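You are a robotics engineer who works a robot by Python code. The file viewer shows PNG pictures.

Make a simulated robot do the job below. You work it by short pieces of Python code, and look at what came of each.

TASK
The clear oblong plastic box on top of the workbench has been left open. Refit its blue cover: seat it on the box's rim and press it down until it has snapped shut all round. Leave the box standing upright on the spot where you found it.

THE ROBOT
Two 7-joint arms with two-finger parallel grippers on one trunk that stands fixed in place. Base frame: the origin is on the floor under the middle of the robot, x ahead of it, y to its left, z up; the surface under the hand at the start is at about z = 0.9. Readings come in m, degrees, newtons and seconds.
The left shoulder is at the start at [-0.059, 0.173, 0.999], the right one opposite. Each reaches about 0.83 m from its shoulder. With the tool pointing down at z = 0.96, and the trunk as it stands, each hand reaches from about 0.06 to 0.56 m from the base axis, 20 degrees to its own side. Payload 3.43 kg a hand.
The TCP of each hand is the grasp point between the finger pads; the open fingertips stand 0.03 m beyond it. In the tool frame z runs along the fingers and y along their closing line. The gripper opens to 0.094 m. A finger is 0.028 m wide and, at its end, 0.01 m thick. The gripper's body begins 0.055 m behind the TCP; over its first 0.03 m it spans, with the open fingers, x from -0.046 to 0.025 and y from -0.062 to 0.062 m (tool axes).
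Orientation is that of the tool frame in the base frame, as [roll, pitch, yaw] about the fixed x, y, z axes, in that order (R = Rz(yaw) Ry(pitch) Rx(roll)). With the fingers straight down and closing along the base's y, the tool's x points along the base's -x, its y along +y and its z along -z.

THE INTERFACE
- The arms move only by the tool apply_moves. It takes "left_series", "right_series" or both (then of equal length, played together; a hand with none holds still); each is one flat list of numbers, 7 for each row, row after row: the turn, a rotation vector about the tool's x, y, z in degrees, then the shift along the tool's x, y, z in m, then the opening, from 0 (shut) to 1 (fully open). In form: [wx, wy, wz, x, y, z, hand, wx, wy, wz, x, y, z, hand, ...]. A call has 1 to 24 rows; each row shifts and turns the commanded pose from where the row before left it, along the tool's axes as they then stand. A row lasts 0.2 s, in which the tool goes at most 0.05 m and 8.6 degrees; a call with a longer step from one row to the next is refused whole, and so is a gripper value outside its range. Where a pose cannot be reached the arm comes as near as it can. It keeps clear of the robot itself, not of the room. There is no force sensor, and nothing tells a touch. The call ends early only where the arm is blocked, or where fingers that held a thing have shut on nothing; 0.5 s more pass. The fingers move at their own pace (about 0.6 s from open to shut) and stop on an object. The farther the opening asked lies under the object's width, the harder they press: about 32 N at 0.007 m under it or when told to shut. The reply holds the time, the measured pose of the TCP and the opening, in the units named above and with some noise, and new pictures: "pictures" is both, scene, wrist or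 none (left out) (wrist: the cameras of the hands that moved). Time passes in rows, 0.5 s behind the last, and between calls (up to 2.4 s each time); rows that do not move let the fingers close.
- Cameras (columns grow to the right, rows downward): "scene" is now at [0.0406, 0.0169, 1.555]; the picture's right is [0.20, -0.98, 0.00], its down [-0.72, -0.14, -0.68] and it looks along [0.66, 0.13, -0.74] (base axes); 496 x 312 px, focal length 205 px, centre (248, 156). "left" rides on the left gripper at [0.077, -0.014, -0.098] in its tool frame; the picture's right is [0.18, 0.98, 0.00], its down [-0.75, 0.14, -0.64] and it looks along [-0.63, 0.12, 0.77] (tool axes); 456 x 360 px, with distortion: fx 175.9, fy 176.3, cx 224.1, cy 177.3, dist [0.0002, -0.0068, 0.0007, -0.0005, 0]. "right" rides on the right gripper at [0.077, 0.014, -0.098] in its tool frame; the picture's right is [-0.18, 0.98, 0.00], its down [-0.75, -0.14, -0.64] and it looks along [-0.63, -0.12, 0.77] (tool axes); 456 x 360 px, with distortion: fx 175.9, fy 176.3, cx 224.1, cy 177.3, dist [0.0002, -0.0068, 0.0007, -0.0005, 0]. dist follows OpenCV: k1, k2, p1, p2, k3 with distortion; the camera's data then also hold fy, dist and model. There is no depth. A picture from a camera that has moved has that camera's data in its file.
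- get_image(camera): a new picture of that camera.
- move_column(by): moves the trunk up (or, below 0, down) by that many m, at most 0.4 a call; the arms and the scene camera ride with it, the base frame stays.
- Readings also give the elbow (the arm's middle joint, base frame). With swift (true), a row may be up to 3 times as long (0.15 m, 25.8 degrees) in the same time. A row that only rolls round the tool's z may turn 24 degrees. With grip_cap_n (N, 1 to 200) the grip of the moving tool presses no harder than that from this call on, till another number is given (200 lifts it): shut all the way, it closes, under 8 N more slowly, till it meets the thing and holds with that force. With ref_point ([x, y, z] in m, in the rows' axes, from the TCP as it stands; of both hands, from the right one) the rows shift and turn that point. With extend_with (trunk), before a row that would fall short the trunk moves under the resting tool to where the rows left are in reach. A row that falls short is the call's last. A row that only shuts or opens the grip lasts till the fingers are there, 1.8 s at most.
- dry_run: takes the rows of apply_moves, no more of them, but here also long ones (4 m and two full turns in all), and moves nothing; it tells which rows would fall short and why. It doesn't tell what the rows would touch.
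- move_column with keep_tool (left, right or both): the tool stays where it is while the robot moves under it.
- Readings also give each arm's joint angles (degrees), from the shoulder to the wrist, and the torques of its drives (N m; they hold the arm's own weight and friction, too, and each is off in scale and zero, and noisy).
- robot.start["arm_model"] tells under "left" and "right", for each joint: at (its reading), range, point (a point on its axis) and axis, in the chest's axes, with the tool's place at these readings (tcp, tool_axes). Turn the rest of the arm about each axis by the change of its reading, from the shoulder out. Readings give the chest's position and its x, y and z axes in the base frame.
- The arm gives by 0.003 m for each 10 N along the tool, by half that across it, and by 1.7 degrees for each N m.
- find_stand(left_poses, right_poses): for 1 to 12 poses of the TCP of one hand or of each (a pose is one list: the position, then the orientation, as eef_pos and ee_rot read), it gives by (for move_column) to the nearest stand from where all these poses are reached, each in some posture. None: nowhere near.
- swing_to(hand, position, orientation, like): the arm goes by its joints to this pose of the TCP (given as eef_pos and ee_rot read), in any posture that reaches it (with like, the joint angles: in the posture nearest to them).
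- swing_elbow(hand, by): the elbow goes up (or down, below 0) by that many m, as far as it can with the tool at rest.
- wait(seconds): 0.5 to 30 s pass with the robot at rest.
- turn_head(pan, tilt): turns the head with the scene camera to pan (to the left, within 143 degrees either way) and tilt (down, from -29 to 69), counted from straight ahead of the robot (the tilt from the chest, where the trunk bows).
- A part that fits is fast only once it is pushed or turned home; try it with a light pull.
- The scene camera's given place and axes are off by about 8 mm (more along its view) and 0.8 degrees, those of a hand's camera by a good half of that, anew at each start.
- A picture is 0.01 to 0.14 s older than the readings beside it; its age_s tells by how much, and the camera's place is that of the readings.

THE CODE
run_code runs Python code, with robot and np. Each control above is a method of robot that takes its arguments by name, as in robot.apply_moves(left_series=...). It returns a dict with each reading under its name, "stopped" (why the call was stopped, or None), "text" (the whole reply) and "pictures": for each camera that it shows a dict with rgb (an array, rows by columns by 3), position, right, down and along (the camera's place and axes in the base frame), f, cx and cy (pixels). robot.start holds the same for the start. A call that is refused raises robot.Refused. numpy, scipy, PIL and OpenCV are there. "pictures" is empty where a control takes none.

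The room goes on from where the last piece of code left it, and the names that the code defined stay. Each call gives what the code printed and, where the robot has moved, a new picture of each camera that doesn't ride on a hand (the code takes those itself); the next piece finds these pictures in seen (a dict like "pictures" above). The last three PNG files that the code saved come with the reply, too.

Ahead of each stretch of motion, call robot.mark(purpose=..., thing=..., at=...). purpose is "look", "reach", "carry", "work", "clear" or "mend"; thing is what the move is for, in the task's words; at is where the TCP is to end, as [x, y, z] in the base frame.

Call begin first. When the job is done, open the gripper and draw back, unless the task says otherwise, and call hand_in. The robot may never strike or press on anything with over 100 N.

Request:
begin()

```text
The code runs in /workdir/runs/start0.
time_s: 0.0
left_eef_pos: [0.2398, 0.273, 1.2186]
left_ee_rot: [-180.0, 0.0, 179.9]
left_opening: 0.094
left_joint angles: [21.8, -11.2, 27.9, 77.1, -16.0, 105.6, -0.9]
left_joint torques: [-2.17, -7.2, 2.28, -4.5, 0.06, 0.0, 0.0]
left_elbow: [-0.0363, 0.2597, 1.3116]
right_eef_pos: [0.2955, 0.0396, 1.1516]
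right_ee_rot: [179.9, 0.0, -180.0]
right_opening: 0.0938
right_joint angles: [-53.0, 21.7, -6.5, 71.0, -17.5, 96.1, 44.7]
right_joint torques: [-4.54, -9.35, 1.92, -5.45, 0.11, 0.09, 0.17]
right_elbow: [0.0831, -0.1592, 1.2921]
trunk travel left (down, up): [-0.276, 0.059]
chest position: [-0.0897, -0.0, 1.0038]
chest axes: [[0.9892, 0.0, -0.1463], [0.0, 1.0, 0.0], [0.1463, 0.0, 0.9892]]
head pan, tilt: [11.3, 47.5]
at 0 s; pictures: scene
```

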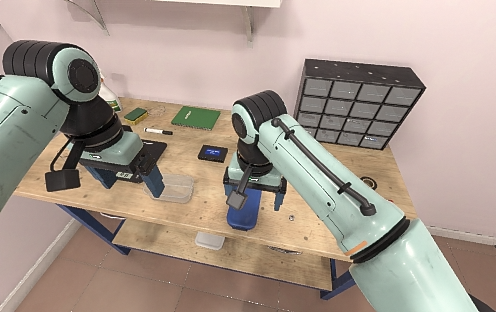

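```python
from PIL import Image
import cv2, json
def save(p,name,s=2):
    im=Image.fromarray(p['rgb']); im=im.resize((im.width*s,im.height*s),Image.LANCZOS); im.save(name)
P={}
for c in ['scene','left','right']:
    r=robot.get_image(camera=c)
    p=r['pictures'][c]; P[c]=p
    print(c,{k:v for k,v in p.items() if k!='rgb'})
    save(p,c+'.png',3)
print(r['text'])
print(robot.start['arm_model'])
```

```text
scene {'position': array([0.0406, 0.0169, 1.555 ]), 'right': array([ 0.1958, -0.9806,  0.    ]), 'down': array([-0.7226, -0.1443, -0.676 ]), 'along': array([ 0.6629,  0.1324, -0.7369]), 'f': 204.9, 'cx': 248.0, 'cy': 156.0, 'age_s': 0.046}
left {'position': array([0.163 , 0.2588, 1.3154]), 'right': array([-1.849e-01,  9.828e-01,  3.000e-04]), 'down': array([0.7532, 0.1415, 0.6424]), 'along': array([ 0.6313,  0.1189, -0.7663]), 'f': 175.9, 'cx': 224.1, 'cy': 177.3, 'fy': 176.3, 'dist': array([ 0.0002, -0.0068,  0.0007, -0.0005,  0.    ]), 'model': 'radial', 'age_s': 0.024}
right {'position': array([0.2175, 0.0534, 1.248 ]), 'right': array([0.1855, 0.9827, 0.0013]), 'down': array([ 0.7523, -0.1428,  0.6431]), 'along': array([ 0.6321, -0.1183, -0.7657]), 'f': 175.9, 'cx': 224.1, 'cy': 177.3, 'fy': 176.3, 'dist': array([ 0.0002, -0.0068,  0.0007, -0.0005,  0.    ]), 'model': 'radial', 'age_s': 0.02}
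taken
{'left': {'at': [21.85, -11.19, 27.94, 77.07, -16.03, 105.56, -0.86], 'range': [[-129.0, 129.0], [-84.0, 118.0], [-147.0, 147.0], [2.0, 147.0], [-164.0, 164.0], [-115.0, 115.0], [-172.0, 172.0]], 'point': [[0.03, 0.1192, -0.1485], [0.03, 0.1734, 0.0], [0.0126, 0.1994, 0.0915], [0.0066, 0.2584, 0.3122], [0.0796, 0.2694, 0.382], [0.2645, 0.2724, 0.4642], [0.2748, 0.2724, 0.395]], 'axis': [[0.0, 0.3429, 0.9394], [-0.3722, 0.8719, -0.3183], [0.1802, -0.2685, -0.9463], [0.0978, 0.9621, -0.2544], [-0.9137, -0.0146, -0.4062], [-0.015, 0.9999, -0.0021], [-0.1463, -0.0001, 0.9893]], 'slides': [False, False, False, False, False, False, False], 'tcp': [0.2945, 0.2724, 0.2614], 'tool_axes': [[-0.9893, -0.0001, -0.1463], [-0.0001, 1.0, 0.0001], [0.1463, 0.0001, -0.9893]]}, 'right': {'at': [-53.02, 21.75, -6.53, 70.95, -17.5, 96.05, 44.74], 'range': [[-129.0, 129.0], [-84.0, 118.0], [-147.0, 147.0], [2.0, 147.0], [-164.0, 164.0], [-115.0, 115.0], [-172.0, 172.0]], 'point': [[0.03, -0.1192, -0.1485], [0.03, -0.1734, 0.0], [0.0516, -0.1774, 0.0942], [0.1248, -0.1597, 0.3099], [0.1898, -0.1031, 0.3637], [0.3281, 0.0385, 0.4058], [0.3384, 0.0385, 0.3365]], 'axis': [[0.0, 0.3429, -0.9394], [-0.7989, 0.565, 0.2063], [0.2229, -0.0404, 0.974], [-0.7301, 0.6551, 0.1943], [0.6833, 0.6999, 0.2078], [-0.6963, 0.7103, -0.103], [0.1464, 0.0001, -0.9892]], 'slides': [False, False, False, False, False, False, False], 'tcp': [0.3581, 0.0385, 0.203], 'tool_axes': [[-0.9892, 0.0001, -0.1464], [0.0, 1.0, 0.0001], [0.1464, 0.0001, -0.9892]]}}
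at 0 s; pictures: scene.png, left.png, right.png
```

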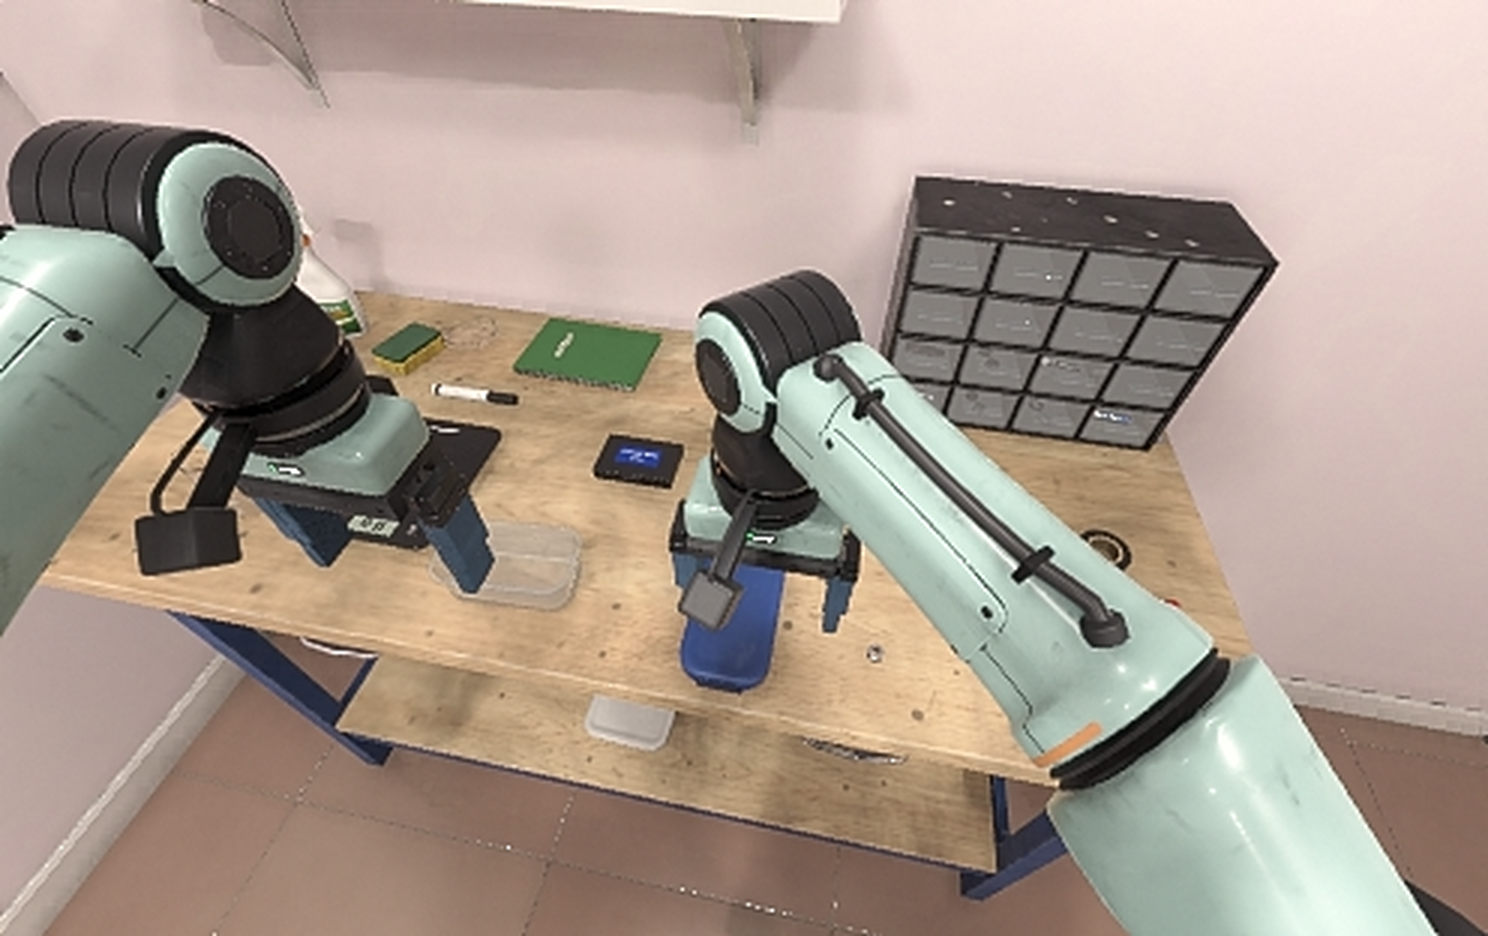

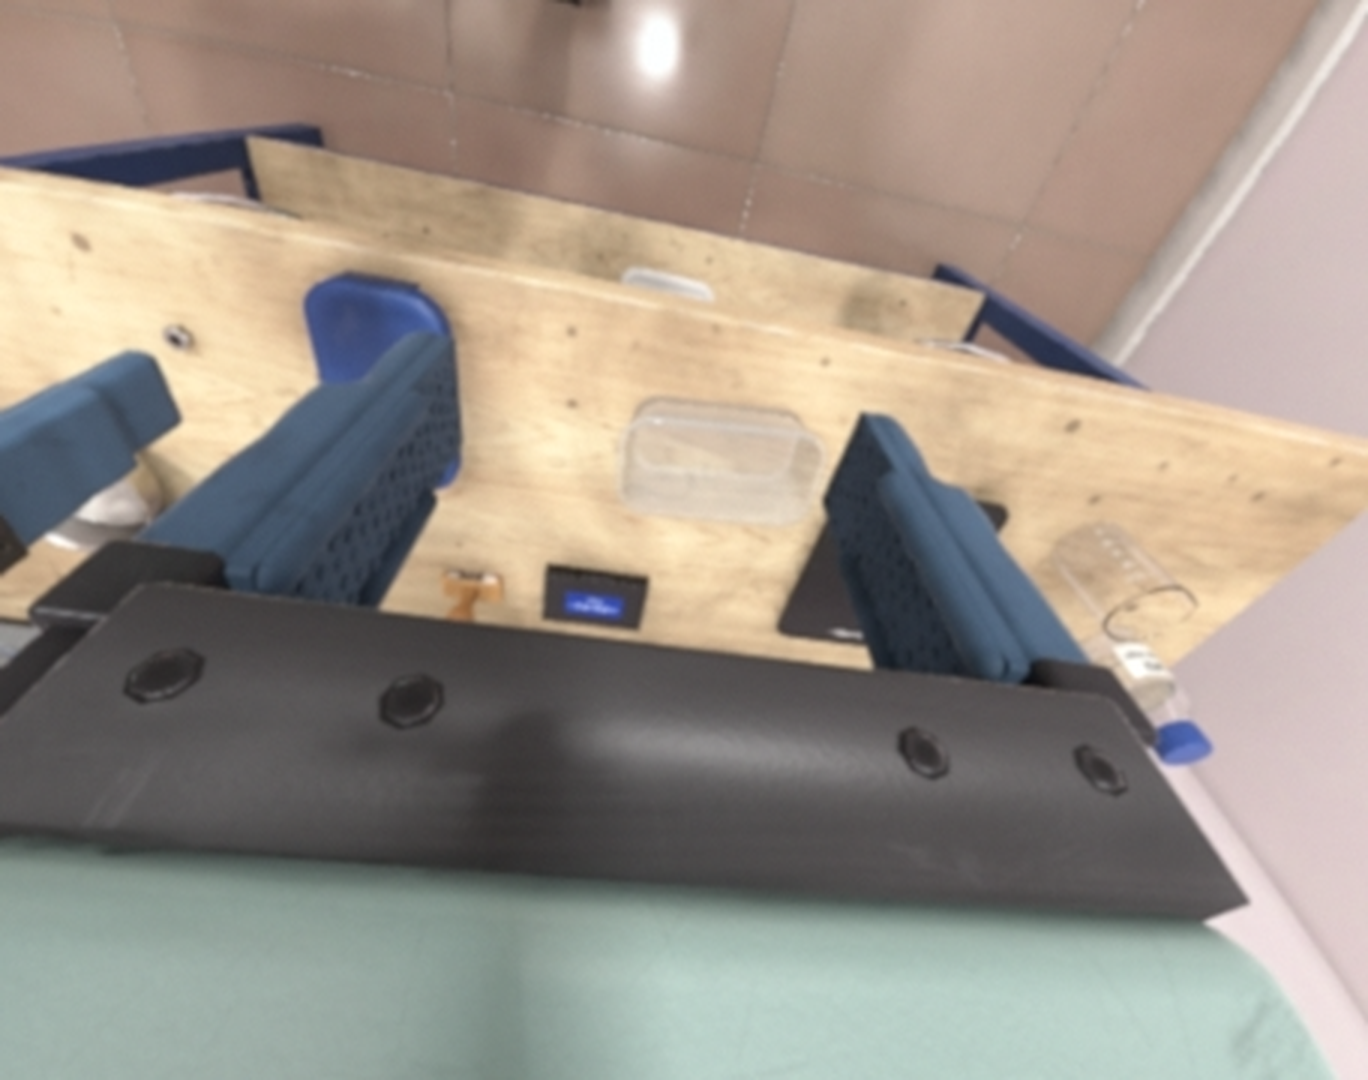

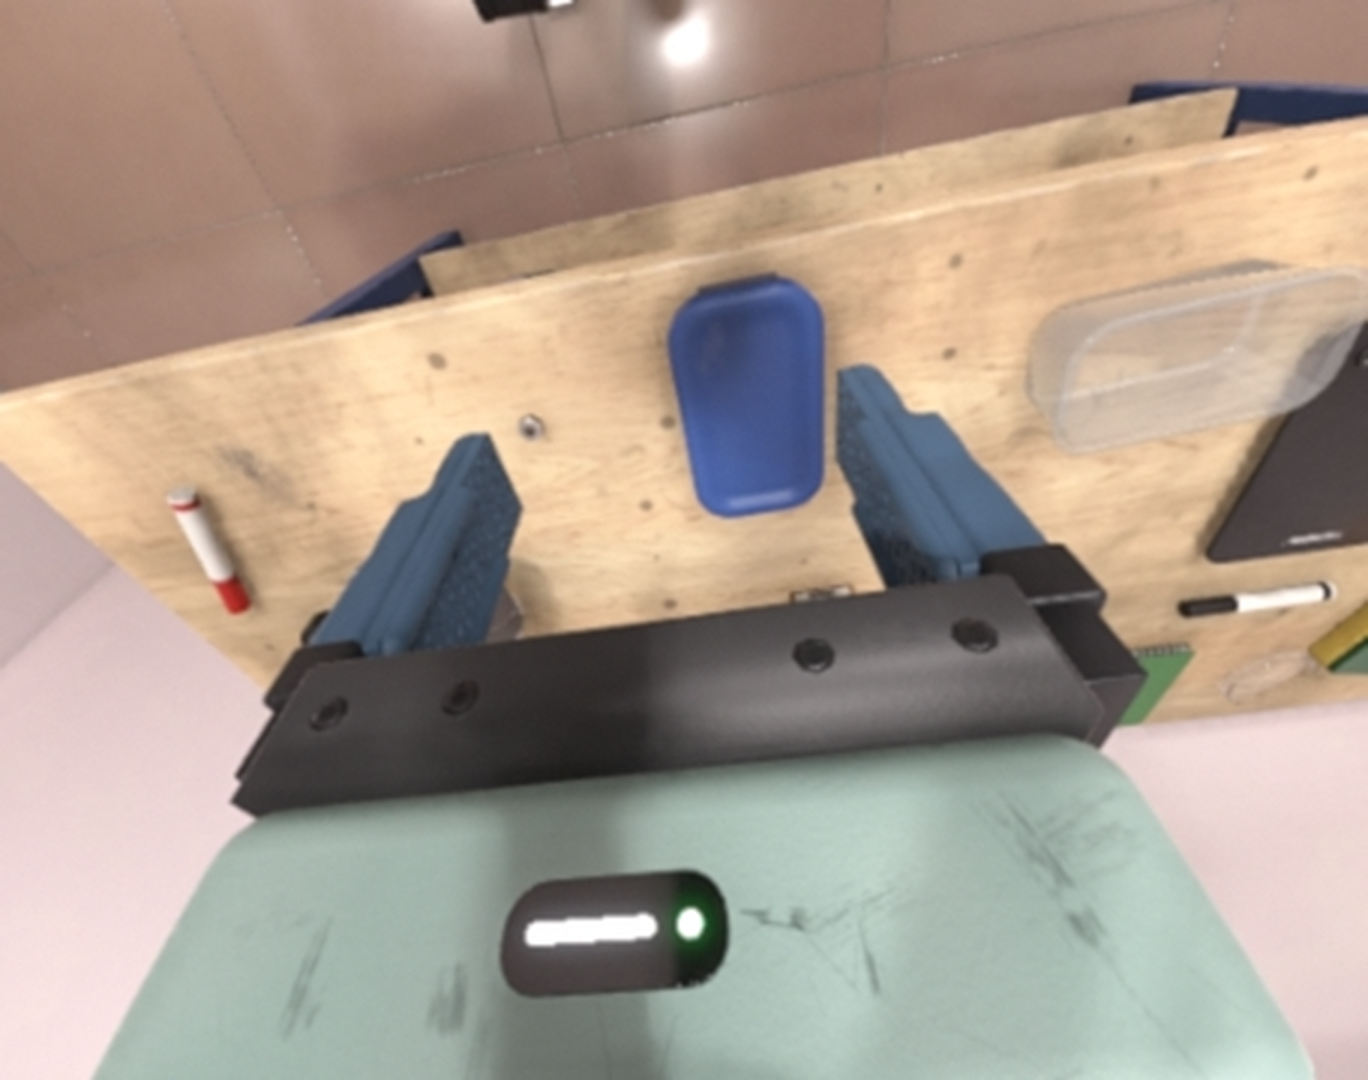

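```python
from scipy.spatial.transform import Rotation as Rot
def avg(c,n=6):
    ps=[robot.get_image(camera=c)['pictures'][c] for _ in range(n)]
    p=dict(ps[-1]); p['rgb']=np.clip(np.mean([q['rgb'].astype(float) for q in ps],0)+.5,0,255).astype(np.uint8)
    for k in ['position','right','down','along']:
        p[k]=np.mean([q[k] for q in ps],0)
    return p
def KD(p):
    K=np.array([[p['f'],0,p['cx']],[0,p.get('fy',p['f']),p['cy']],[0,0,1.]])
    return K,np.array(p.get('dist',np.zeros(5)),float)
def ray(p,u,v):
    K,D=KD(p)
    x,y=cv2.undistortPoints(np.array([[[u,v]]],float),K,D)[0,0]
    d=x*p['right']+y*p['down']+p['along']; return d/np.linalg.norm(d)
def onz(p,u,v,z):
    d=ray(p,u,v); o=np.array(p['position']); return o+d*(z-o[2])/d[2]
def proj(p,X):
    X=np.atleast_2d(X)-p['position']; K,D=KD(p)
    C=np.stack([X@p['right'],X@p['down'],X@p['along']],1)
    return cv2.projectPoints(C,np.zeros(3),np.zeros(3),K,D)[0][:,0]
def tri(obs):
    A=np.zeros((3,3));b=np.zeros(3)
    for p,u,v in obs:
        d=ray(p,u,v);M=np.eye(3)-np.outer(d,d);A+=M;b+=M@p['position']
    X=np.linalg.solve(A,b)
    return X,[np.round(proj(p,X)[0]-[u,v],2) for p,u,v in obs]
from PIL import ImageDraw
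def crop(p,box,name,s=8,lines=None,grid=True,enh=None):
    x0,y0,x1,y1=box
    a=p['rgb'][y0:y1,x0:x1]
    if enh:
        a=a.astype(float); lo,hi=np.percentile(a,enh); a=np.clip((a-lo)/(hi-lo)*255,0,255).astype(np.uint8)
    im=Image.fromarray(a).resize(((x1-x0)*s,(y1-y0)*s),Image.BICUBIC)
    d=ImageDraw.Draw(im)
    if grid:
        for x in range((x0//10+1)*10,x1,10):
            X=(x-x0+.5)*s; d.line([X,0,X,8],fill=(255,0,0)); d.text((X-8,10),str(x),fill=(255,0,0))
        for y in range((y0//10+1)*10,y1,10):
            Y=(y-y0+.5)*s; d.line([0,Y,8,Y],fill=(255,0,0)); d.text((10,Y-5),str(y),fill=(255,0,0))
    for L,col in (lines or []):
        uv=(proj(p,L)-[x0,y0]+.5)*s
        d.line([tuple(q) for q in uv],fill=col,width=1)
    im.save(name)
    return im
P0={c:avg(c) for c in ['scene','left','right']}
crop(P0['scene'],(135,160,285,240),'a.png',9)
crop(P0['left'],(90,80,290,190),'b.png',7)
crop(P0['right'],(210,70,456,190),'c.png',6)
```

```text
at 0 s; pictures: a.png, b.png, c.png
```

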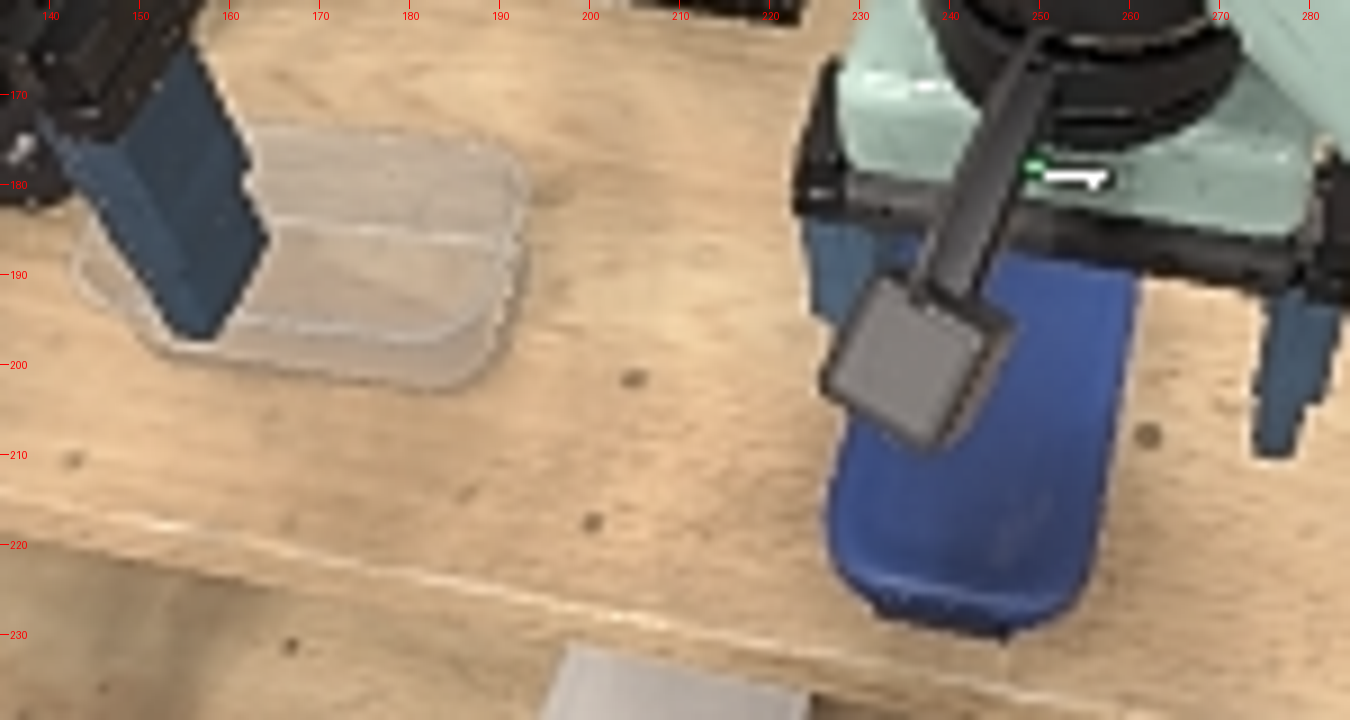

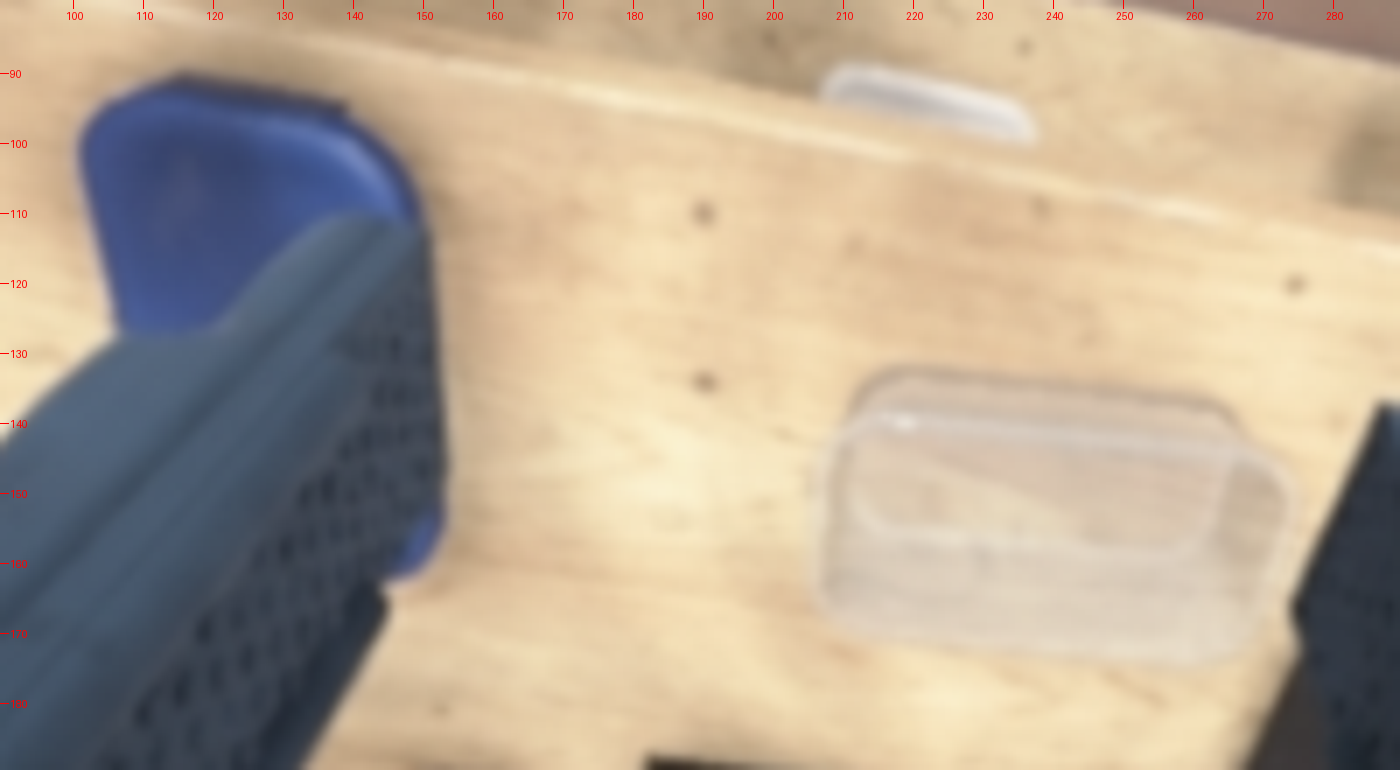

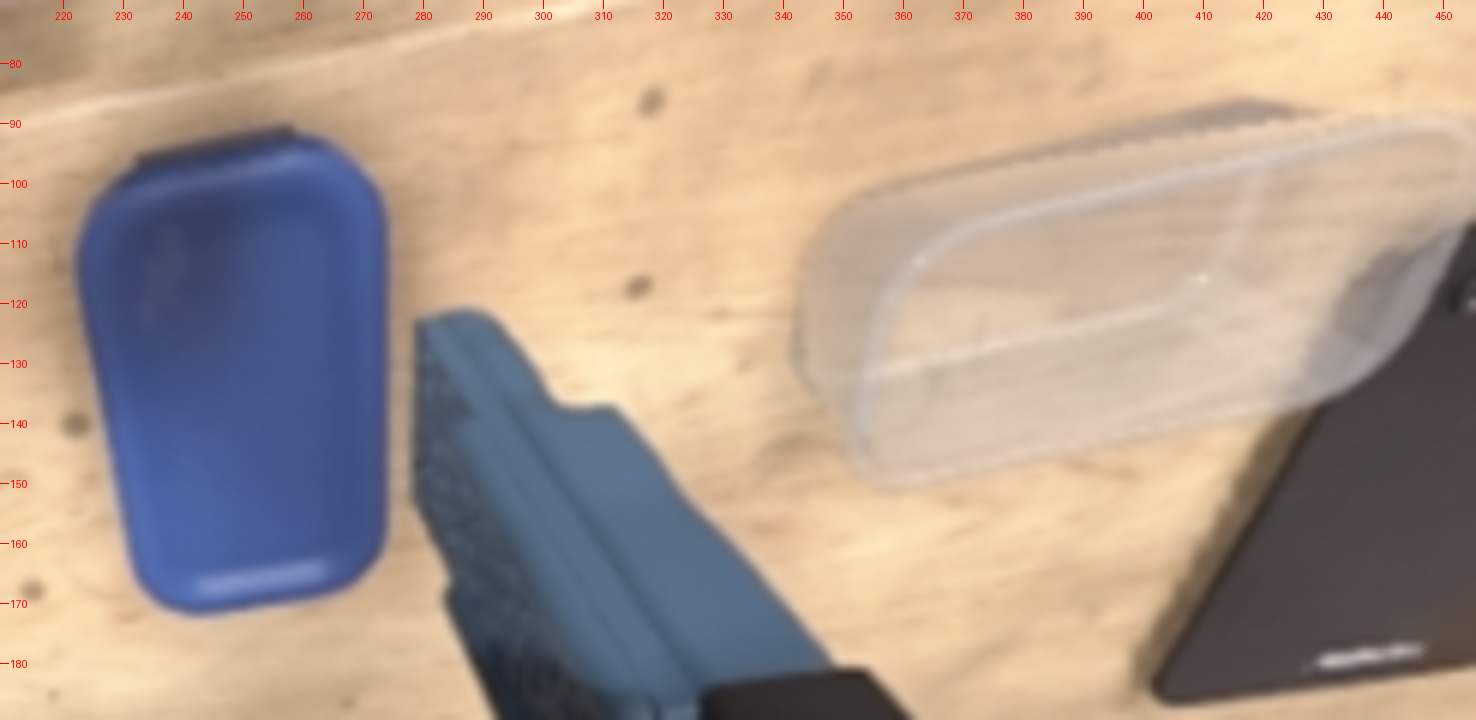

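```python
from scipy import ndimage as ndi, optimize as opt
def blob(p,u,v,r=4):
    g=p['rgb'].astype(float).mean(2)
    for _ in range(3):
        x0,y0=int(round(u)),int(round(v))
        w=g[y0-r:y0+r+1,x0-r:x0+r+1]
        bg=np.median(np.r_[w[0],w[-1],w[:,0],w[:,-1]])
        d=bg-w; d=np.clip(d-0.3*d.max(),0,None)
        yy,xx=np.mgrid[y0-r:y0+r+1,x0-r:x0+r+1]
        u,v=(d*xx).sum()/d.sum(),(d*yy).sum()/d.sum()
    return u,v
S,L,R=P0['scene'],P0['left'],P0['right']
kn={'A':[(S,205,201.5),(L,190,134.2),(R,315.7,117.4)],
'B':[(S,200.3,217.5),(L,190,110),(R,318,86.3)],
'C':[(S,262,208),(R,222,140.3)],
'D':[(S,142.5,210.7),(L,274.6,120),(R,436.6,57.5)],
'E':[(S,305.5,238),(L,26.5,80),(R,145,119.7)],
'F':[(S,85.5,195.3),(L,357.5,141.7)]}
for k,o in kn.items():
    o=[(p,)+blob(p,u,v) for p,u,v in o]; kn[k]=o
    print(k,*tri(o)); print('   ',[np.round(onz(p,u,v,.9)[:2],4) for p,u,v in o])
for u,v in [(222.5,113),(231,161),(274,110),(274,157),(245,95),(253,170.5)]:
    print(onz(R,u,v,.905))
```

```text
A [0.37200239 0.21759983 0.91897454] [array([5.26, 0.64]), array([1.4 , 1.04]), array([ 8.79, -3.26])]
    [array([0.3806, 0.243 ]), array([0.3798, 0.2119]), array([0.3846, 0.2108])]
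B [0.31534588 0.21370515 0.91635148] [array([5.56, 0.26]), array([1.79, 1.52]), array([ 9.29, -5.36])]
    [array([0.3196, 0.2376]), array([0.3188, 0.2074]), array([0.3263, 0.2066])]
C [0.2803279  0.0445762  1.11165025] [array([ 0.66, -2.46]), array([-0.39, -7.36])]
    [array([0.3849, 0.0585]), array([0.3947, 0.0288])]
D [0.31347715 0.43015131 0.88139662] [array([6.78, 0.86]), array([4.59, 1.68]), array([ 8.85, -4.16])]
    [array([0.3043, 0.4436]), array([0.3051, 0.4102]), array([0.313 , 0.3986])]
E [ 0.30824317 -0.10804693  0.93467139] [array([ 0.64, -1.06]), array([0.22, 1.77]), array([-0.24, -3.91])]
    [array([ 0.3194, -0.113 ]), array([ 0.3178, -0.1403]), array([ 0.3258, -0.1292])]
F [0.19136796 0.35513666 1.21786988] [array([ 5.67, -3.22]), array([ 17.24, -10.86])]
    [array([0.3173, 0.6847]), array([0.3196, 0.646 ])]
[0.33948702 0.02766901 0.905     ]
[0.4543666  0.02574189 0.905     ]
[0.35222376 0.12649668 0.905     ]
[0.46185823 0.12576982 0.905     ]
[0.31481343 0.07445968 0.905     ]
[0.49246466 0.07454341 0.905     ]
at 0 s; pictures: none, as the robot has not moved
```

```python
def ortho(p,z=.9,xr=(.2,.95),yr=(-.6,.9),res=.001):
    ys=np.arange(yr[1],yr[0],-res); xs=np.arange(xr[1],xr[0],-res)
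    Y,X=np.meshgrid(ys,xs)
    W=np.stack([X.ravel(),Y.ravel(),np.full(X.size,z)],1)-p['position']
    x=W@p['right']/(W@p['along']); y=W@p['down']/(W@p['along'])
    K,D=KD(p); r2=x*x+y*y; k=1+D[0]*r2+D[1]*r2*r2
    xd=x*k+2*D[2]*x*y+D[3]*(r2+2*x*x); yd=y*k+D[2]*(r2+2*y*y)+2*D[3]*x*y
    u=(K[0,0]*xd+K[0,2]); v=(K[1,1]*yd+K[1,2]); u[r2>4]=-10
    return cv2.remap(p['rgb'],u.reshape(X.shape).astype(np.float32),v.reshape(X.shape).astype(np.float32),cv2.INTER_CUBIC)
for c,n in zip(P0,'abc'): Image.fromarray(ortho(P0[c])).save(n+'.png')
```

```text
at 0 s; pictures: a.png, b.png, c.png
```

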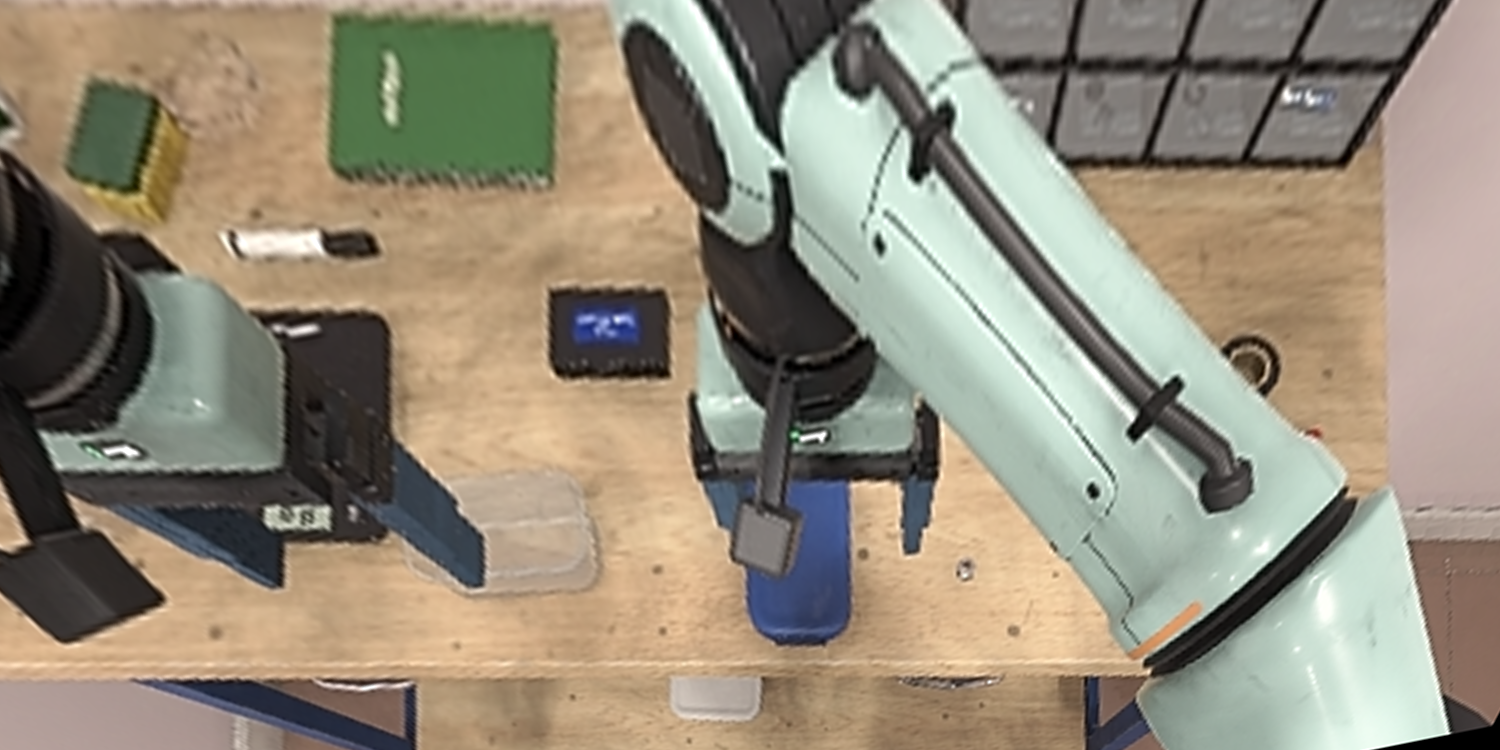

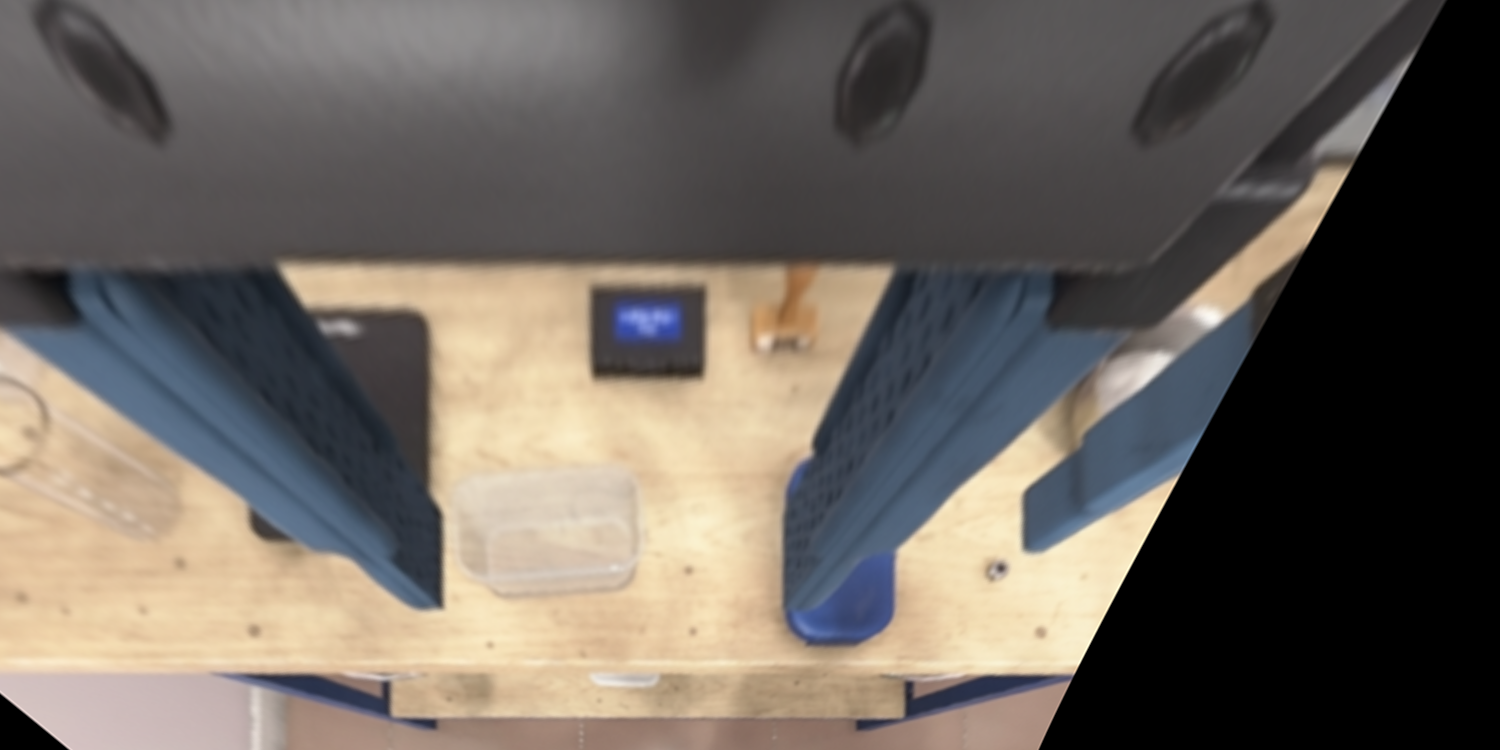

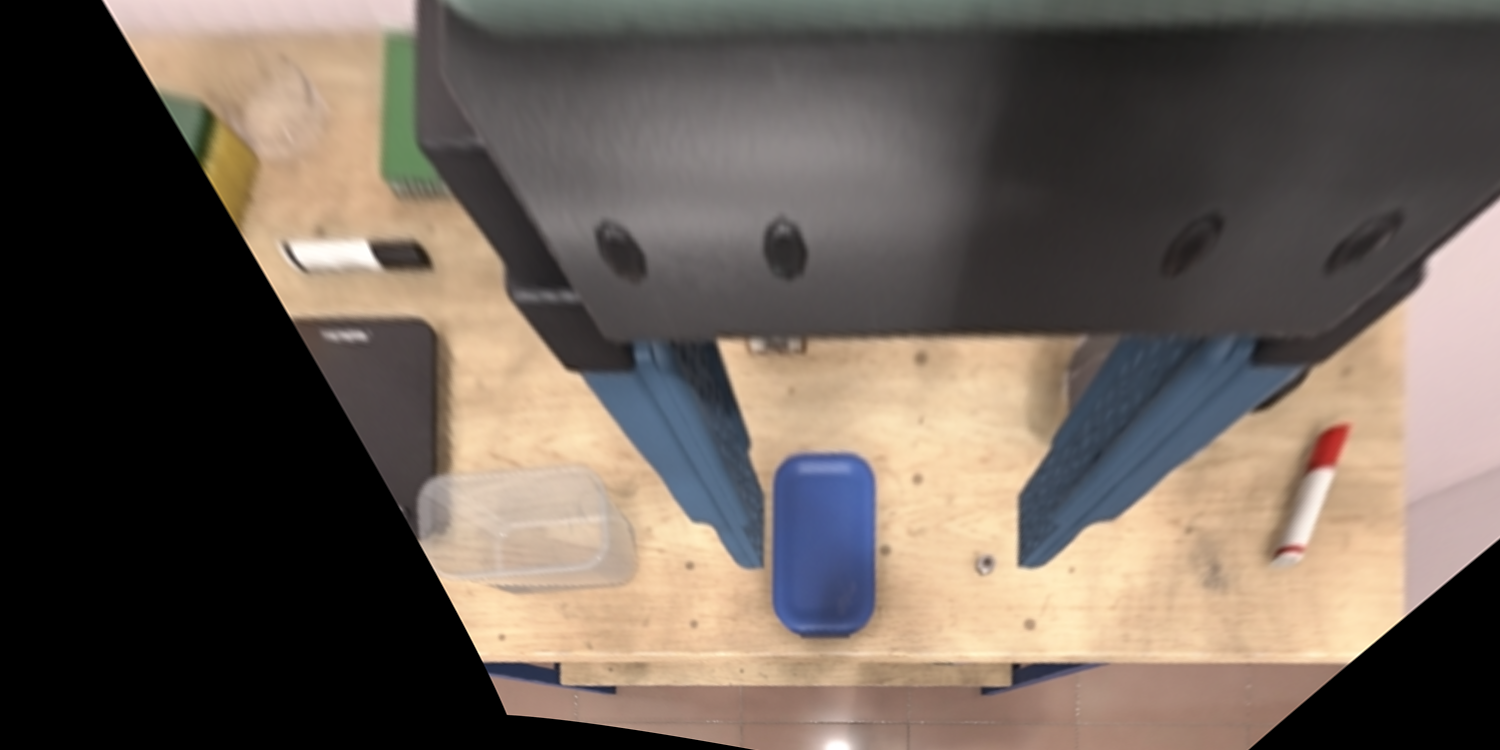

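```python
crop(S,(70,150,300,225),'a.png',7)
crop(L,(0,95,420,275),'b.png',4)
crop(R,(70,105,390,280),'c.png',5)
```

```text
at 0 s; pictures: a.png, b.png, c.png
```

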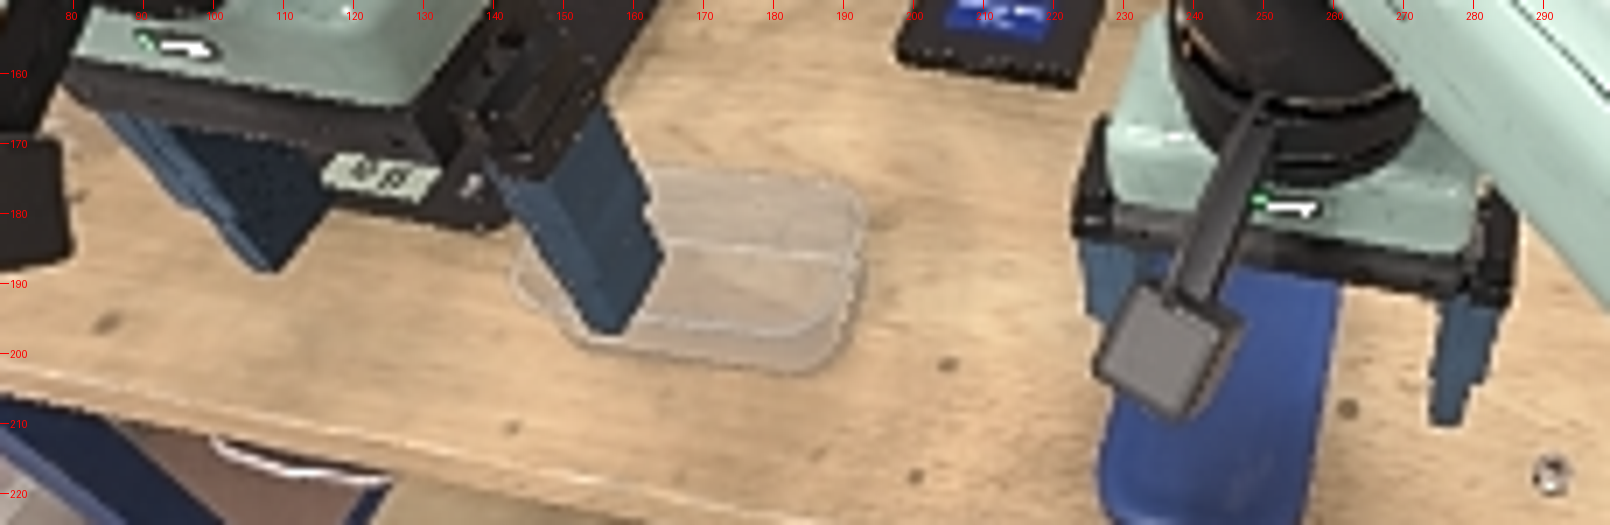

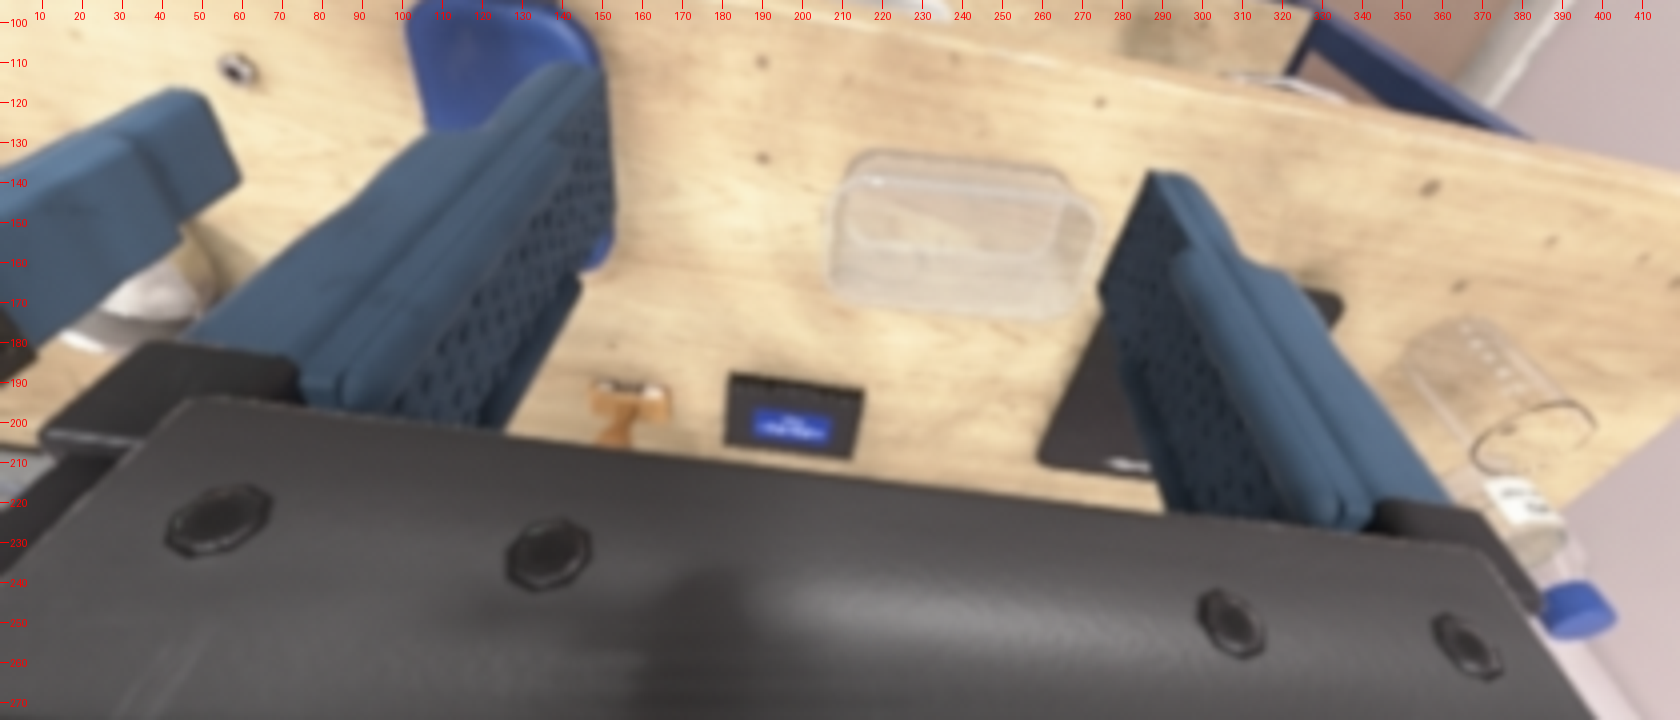

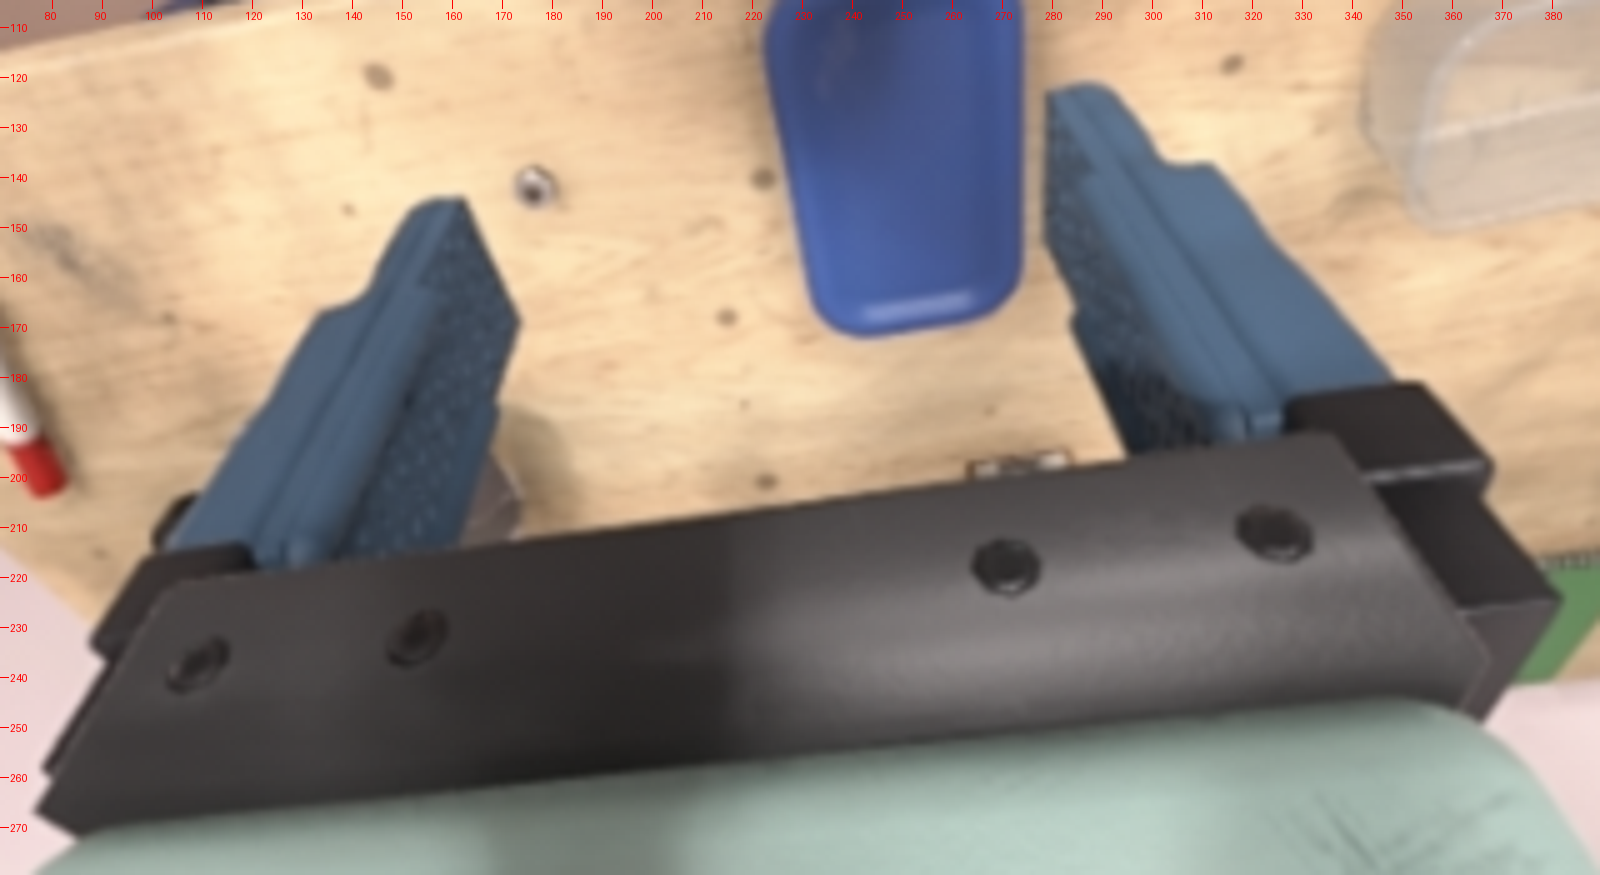

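```python
def pose(r,h):
    return np.array(r[h+'_eef_pos'],float), Rot.from_euler('xyz',r[h+'_ee_rot'],degrees=True).as_matrix()
print([k for k in robot.start])
TL=pose(robot.start,'left'); TR=pose(robot.start,'right')
for c in P0: P0[c]['cam']=c
def corr(p,e):
    M=np.stack([p['right'],p['down'],p['along']],1)
    U,_,Vt=np.linalg.svd(M); M=U@Vt
    q=dict(p); q['position']=p['position']+M@e[:3]
    M2=M@Rot.from_rotvec(e[3:6]).as_matrix()
    q['right'],q['down'],q['along']=M2.T
    return q
def o2i(p,a,b): return tuple(proj(p,[.95-b*.001,.9-a*.001,.9])[0])
tab=[o for o in kn.values()]
for o in [[(S,256,213),(R,320,233)],[(L,793,390),(R,791,391)],[(S,1328,373),(R,1347,371)],[(L,1085,577),(R,1072,569)]]:
    oo=[(p,)+blob(p,*o2i(p,a,b),r=2) for p,a,b in o]; tab.append(oo)
    print([(np.round(o2i(p,a,b),1),np.round(q[1:],1)) for (p,a,b),q in zip(o,oo)])
free=[[(p,)+o2i(p,a,b) for p,a,b in o] for o in [[(S,965,570),(L,997,570),(R,985,564)],[(S,606,324),(L,648,322)],[(S,323,243),(R,377,255)]]]
def W(T,x): return T[0]+T[1]@np.array(x)
def selfres(C,g):
    xs,y1,y2,zs,xb,yb,zb,fw,fz,ft=g
    l,r,s=C(L),C(R),C(S); res=[]
    def add(p,T,x,uv,sg): res.extend((proj(p,W(T,x))[0]-uv)/sg)
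    for p,T,pts,sc,bc in [(l,TL,[(150,111.5),(153.3,146),(286.5,137),(274,166)],[(54,224.5),(136.5,233),(307.3,250.3),(366.3,256)],[(46,193.5),(370,232)]),
                       (r,TR,[(162.3,143.8),(173.5,169),(278.7,123),(278.5,152)],[(109,237.3),(152.7,232),(270.7,218),(324.3,211.3)],[(103,221),(336,191)])]:
        for x,uv in zip([(fw,-.047,fz),(-fw,-.047,fz),(fw,.047,fz),(-fw,.047,fz)],pts): add(p,T,x,uv,.8)
        for y,uv in zip([-y1,-y2,y2,y1],sc): add(p,T,(xs,y,zs),uv,.7)
        for y,uv in zip([-yb,yb],bc): add(p,T,(xb,y,zb),uv,1.5)
    add(s,TL,(fw,.047,fz),(109,188.3),.8); add(s,TL,(fw,-.047,fz),(153.5,197),1.2)
    add(s,TL,(fw,-.047-ft,fz),(158.3,197.2),1); add(s,TL,(-fw,-.047-ft,fz),(164.3,186),1)
    add(s,TR,(fw,-.047,fz),(273.7,210.3),.8); add(s,TR,(fw,-.047-ft,fz),(278.3,210.5),.8)
    add(l,TR,(fw,.047+ft,fz),(50,119),1.2); add(l,TR,(-fw,.047+ft,fz),(60,139.5),1.2)
    res+= [(fw-.014)/.0005,(fz-.03)/.0005,(ft-.01)/.001]
    return res
CI={'scene':0,'left':1,'right':2}
sig=np.array([[.008,.008,.016,.014,.014,.014],[.005,.005,.01,.008,.008,.008],[.005,.005,.01,.008,.008,.008]])
def fun(x):
    E=x[:18].reshape(3,6); zt=x[18]; g=x[19:29]; k=29
    cache={}
    def C(p):
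        if id(p) not in cache: cache[id(p)]=corr(p,E[CI[p['cam']]])
        return cache[id(p)]
    res=list((E/sig).ravel())+[(zt-.9)/.01]+selfres(C,g)
    for o in tab:
        X=[x[k],x[k+1],zt];k+=2
        for p,u,v in o: res.extend((proj(C(p),X)[0]-[u,v])/.3)
    for o in free:
        X=x[k:k+3];k+=3
        for p,u,v in o: res.extend((proj(C(p),X)[0]-[u,v])/.6)
    return np.array(res)
def solve():
    global E,ZT,sol
    x0=np.r_[np.zeros(18),.9,[.025,.047,.026,-.06,.025,.055,-.055,.014,.03,.01],np.ravel([onz(*o[0],.9)[:2] for o in tab]),np.ravel([onz(*o[0],.905) for o in free])]
    sol=opt.least_squares(fun,x0,x_scale=.01,loss='soft_l1',f_scale=2)
    E=sol.x[:18].reshape(3,6); ZT=sol.x[18]
    sd=np.sqrt(np.diag(np.linalg.inv(sol.jac.T@sol.jac)))
    print(np.round(E[:,:3]*1000,1),np.round(np.degrees(E[:,3:]),2),ZT,sd[18],np.round(sol.x[19:29],4)); print(np.round(sd[:18],4))
    print(np.round(sol.fun,1))
np.set_printoptions(suppress=True,linewidth=160)
solve()
def CC(p): return corr(p,E[CI[p['cam']]])
for z in [ZT+.005,ZT+.012]:
  for u,v in [(222.5,113),(231,161),(274,110),(274,157),(245,95),(253,170.5)]:
    print(onz(CC(R),u,v,z))
```

```text
['stopped', 'text', 'time_s', 'left_eef_pos', 'left_ee_rot', 'left_opening', 'left_joint angles', 'left_joint torques', 'left_elbow', 'right_eef_pos', 'right_ee_rot', 'right_opening', 'right_joint angles', 'right_joint torques', 'right_elbow', 'trunk travel left (down, up)', 'chest position', 'chest axes', 'head pan, tilt', 'pictures', 'arm_model']
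[(array([152.5, 125.9]), array([152.6, 126. ])), (array([427.4, 203.1]), array([426.9, 203.7]))]
[(array([153. , 180.7]), array([152.4, 180.7])), (array([267.5, 186.6]), array([267.4, 186.6]))]
[(array([390.3, 187.4]), array([390.1, 187.4])), (array([ 89.3, 215.4]), array([ 89.7, 215.4]))]
[(array([ 17.5, 102.8]), array([ 18.2, 103.2])), (array([139.1, 146.8]), array([139.2, 146.5]))]
[[ 7.4  6.5 23.2]
 [ 3.2  3.9 19.3]
 [ 1.   4.2  0.5]] [[ 0.41  0.95 -0.31]
 [-0.16  0.12 -0.13]
 [ 0.15  0.7   0.22]] 0.8960423259182928 0.0020118214891356834 [ 0.023   0.039   0.0214 -0.0617  0.0224  0.0469 -0.0529  0.0131  0.03    0.0106]
[0.0019 0.0024 0.0018 0.0045 0.0031 0.0021 0.0002 0.0006 0.0007 0.0035 0.0017 0.0017 0.0004 0.0007 0.0008 0.0039 0.0025 0.002 ]
[ 0.9  0.8  1.5  0.5  1.2 -0.4  0.6  0.8  1.9 -0.3  0.3 -0.3  0.2  0.8  0.1  0.3  1.5  0.5 -0.4  1.4  0.2  0.4  0.7  0.8 -0.3 -0.5 -0.1 -0.3 -0.3  0.   0.
  0.1  0.1 -0.3  0.2 -0.  -0.3 -0.1  0.2 -0.1 -0.2  0.4 -0.2  0.3  0.2 -0.1  0.3  0.1 -0.  -0.1  0.1 -0.2 -0.2 -0.1  0.2 -0.1  0.3 -0.1 -0.1 -0.2  0.3 -0.5
 -0.2 -0.3  0.6  0.1  0.6 -0.7 -0.7 -0.5  0.1 -0.1 -0.4 -0.4  0.8 -1.8 -0.   0.6  0.4  0.6  0.4  0.   0.   0.2  0.   0.5  0.2  0.2 -0.1  0.1  6.7 -2.4  0.9
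 -1.8  0.1 -0.  -0.   0.1  0.  -0.1 -0.6 -0.1 -0.6  0.   0.2  0.1 -0.3 -0.5 -0.2 -0.3 -0.2  0.2 -0.1  0.1  0.4 -0.2 -0.3  0.1 -0.2  0.8 -0.   0.8  0.2  0.
 -0.2 -0.   0.2 -0.4  0.  -0.1  0.  -0.2  0.1  0.3  0.1  0.2 -0.1  0.1 -0.   0.1]
[0.34527219 0.03232226 0.90104233]
[0.46209303 0.03093645 0.90104233]
[0.35820253 0.13317686 0.90104233]
[0.4700771  0.13296711 0.90104233]
[0.32010202 0.07983453 0.90104233]
[0.50105885 0.08079572 0.90104233]
[0.34278575 0.03275047 0.90804233]
[0.45726532 0.03139243 0.90804233]
[0.35545694 0.1315838  0.90804233]
[0.46508938 0.13137825 0.90804233]
[0.31812002 0.07931053 0.90804233]
[0.49545022 0.08025245 0.90804233]
at 0 s; pictures: none, as the robot has not moved
```

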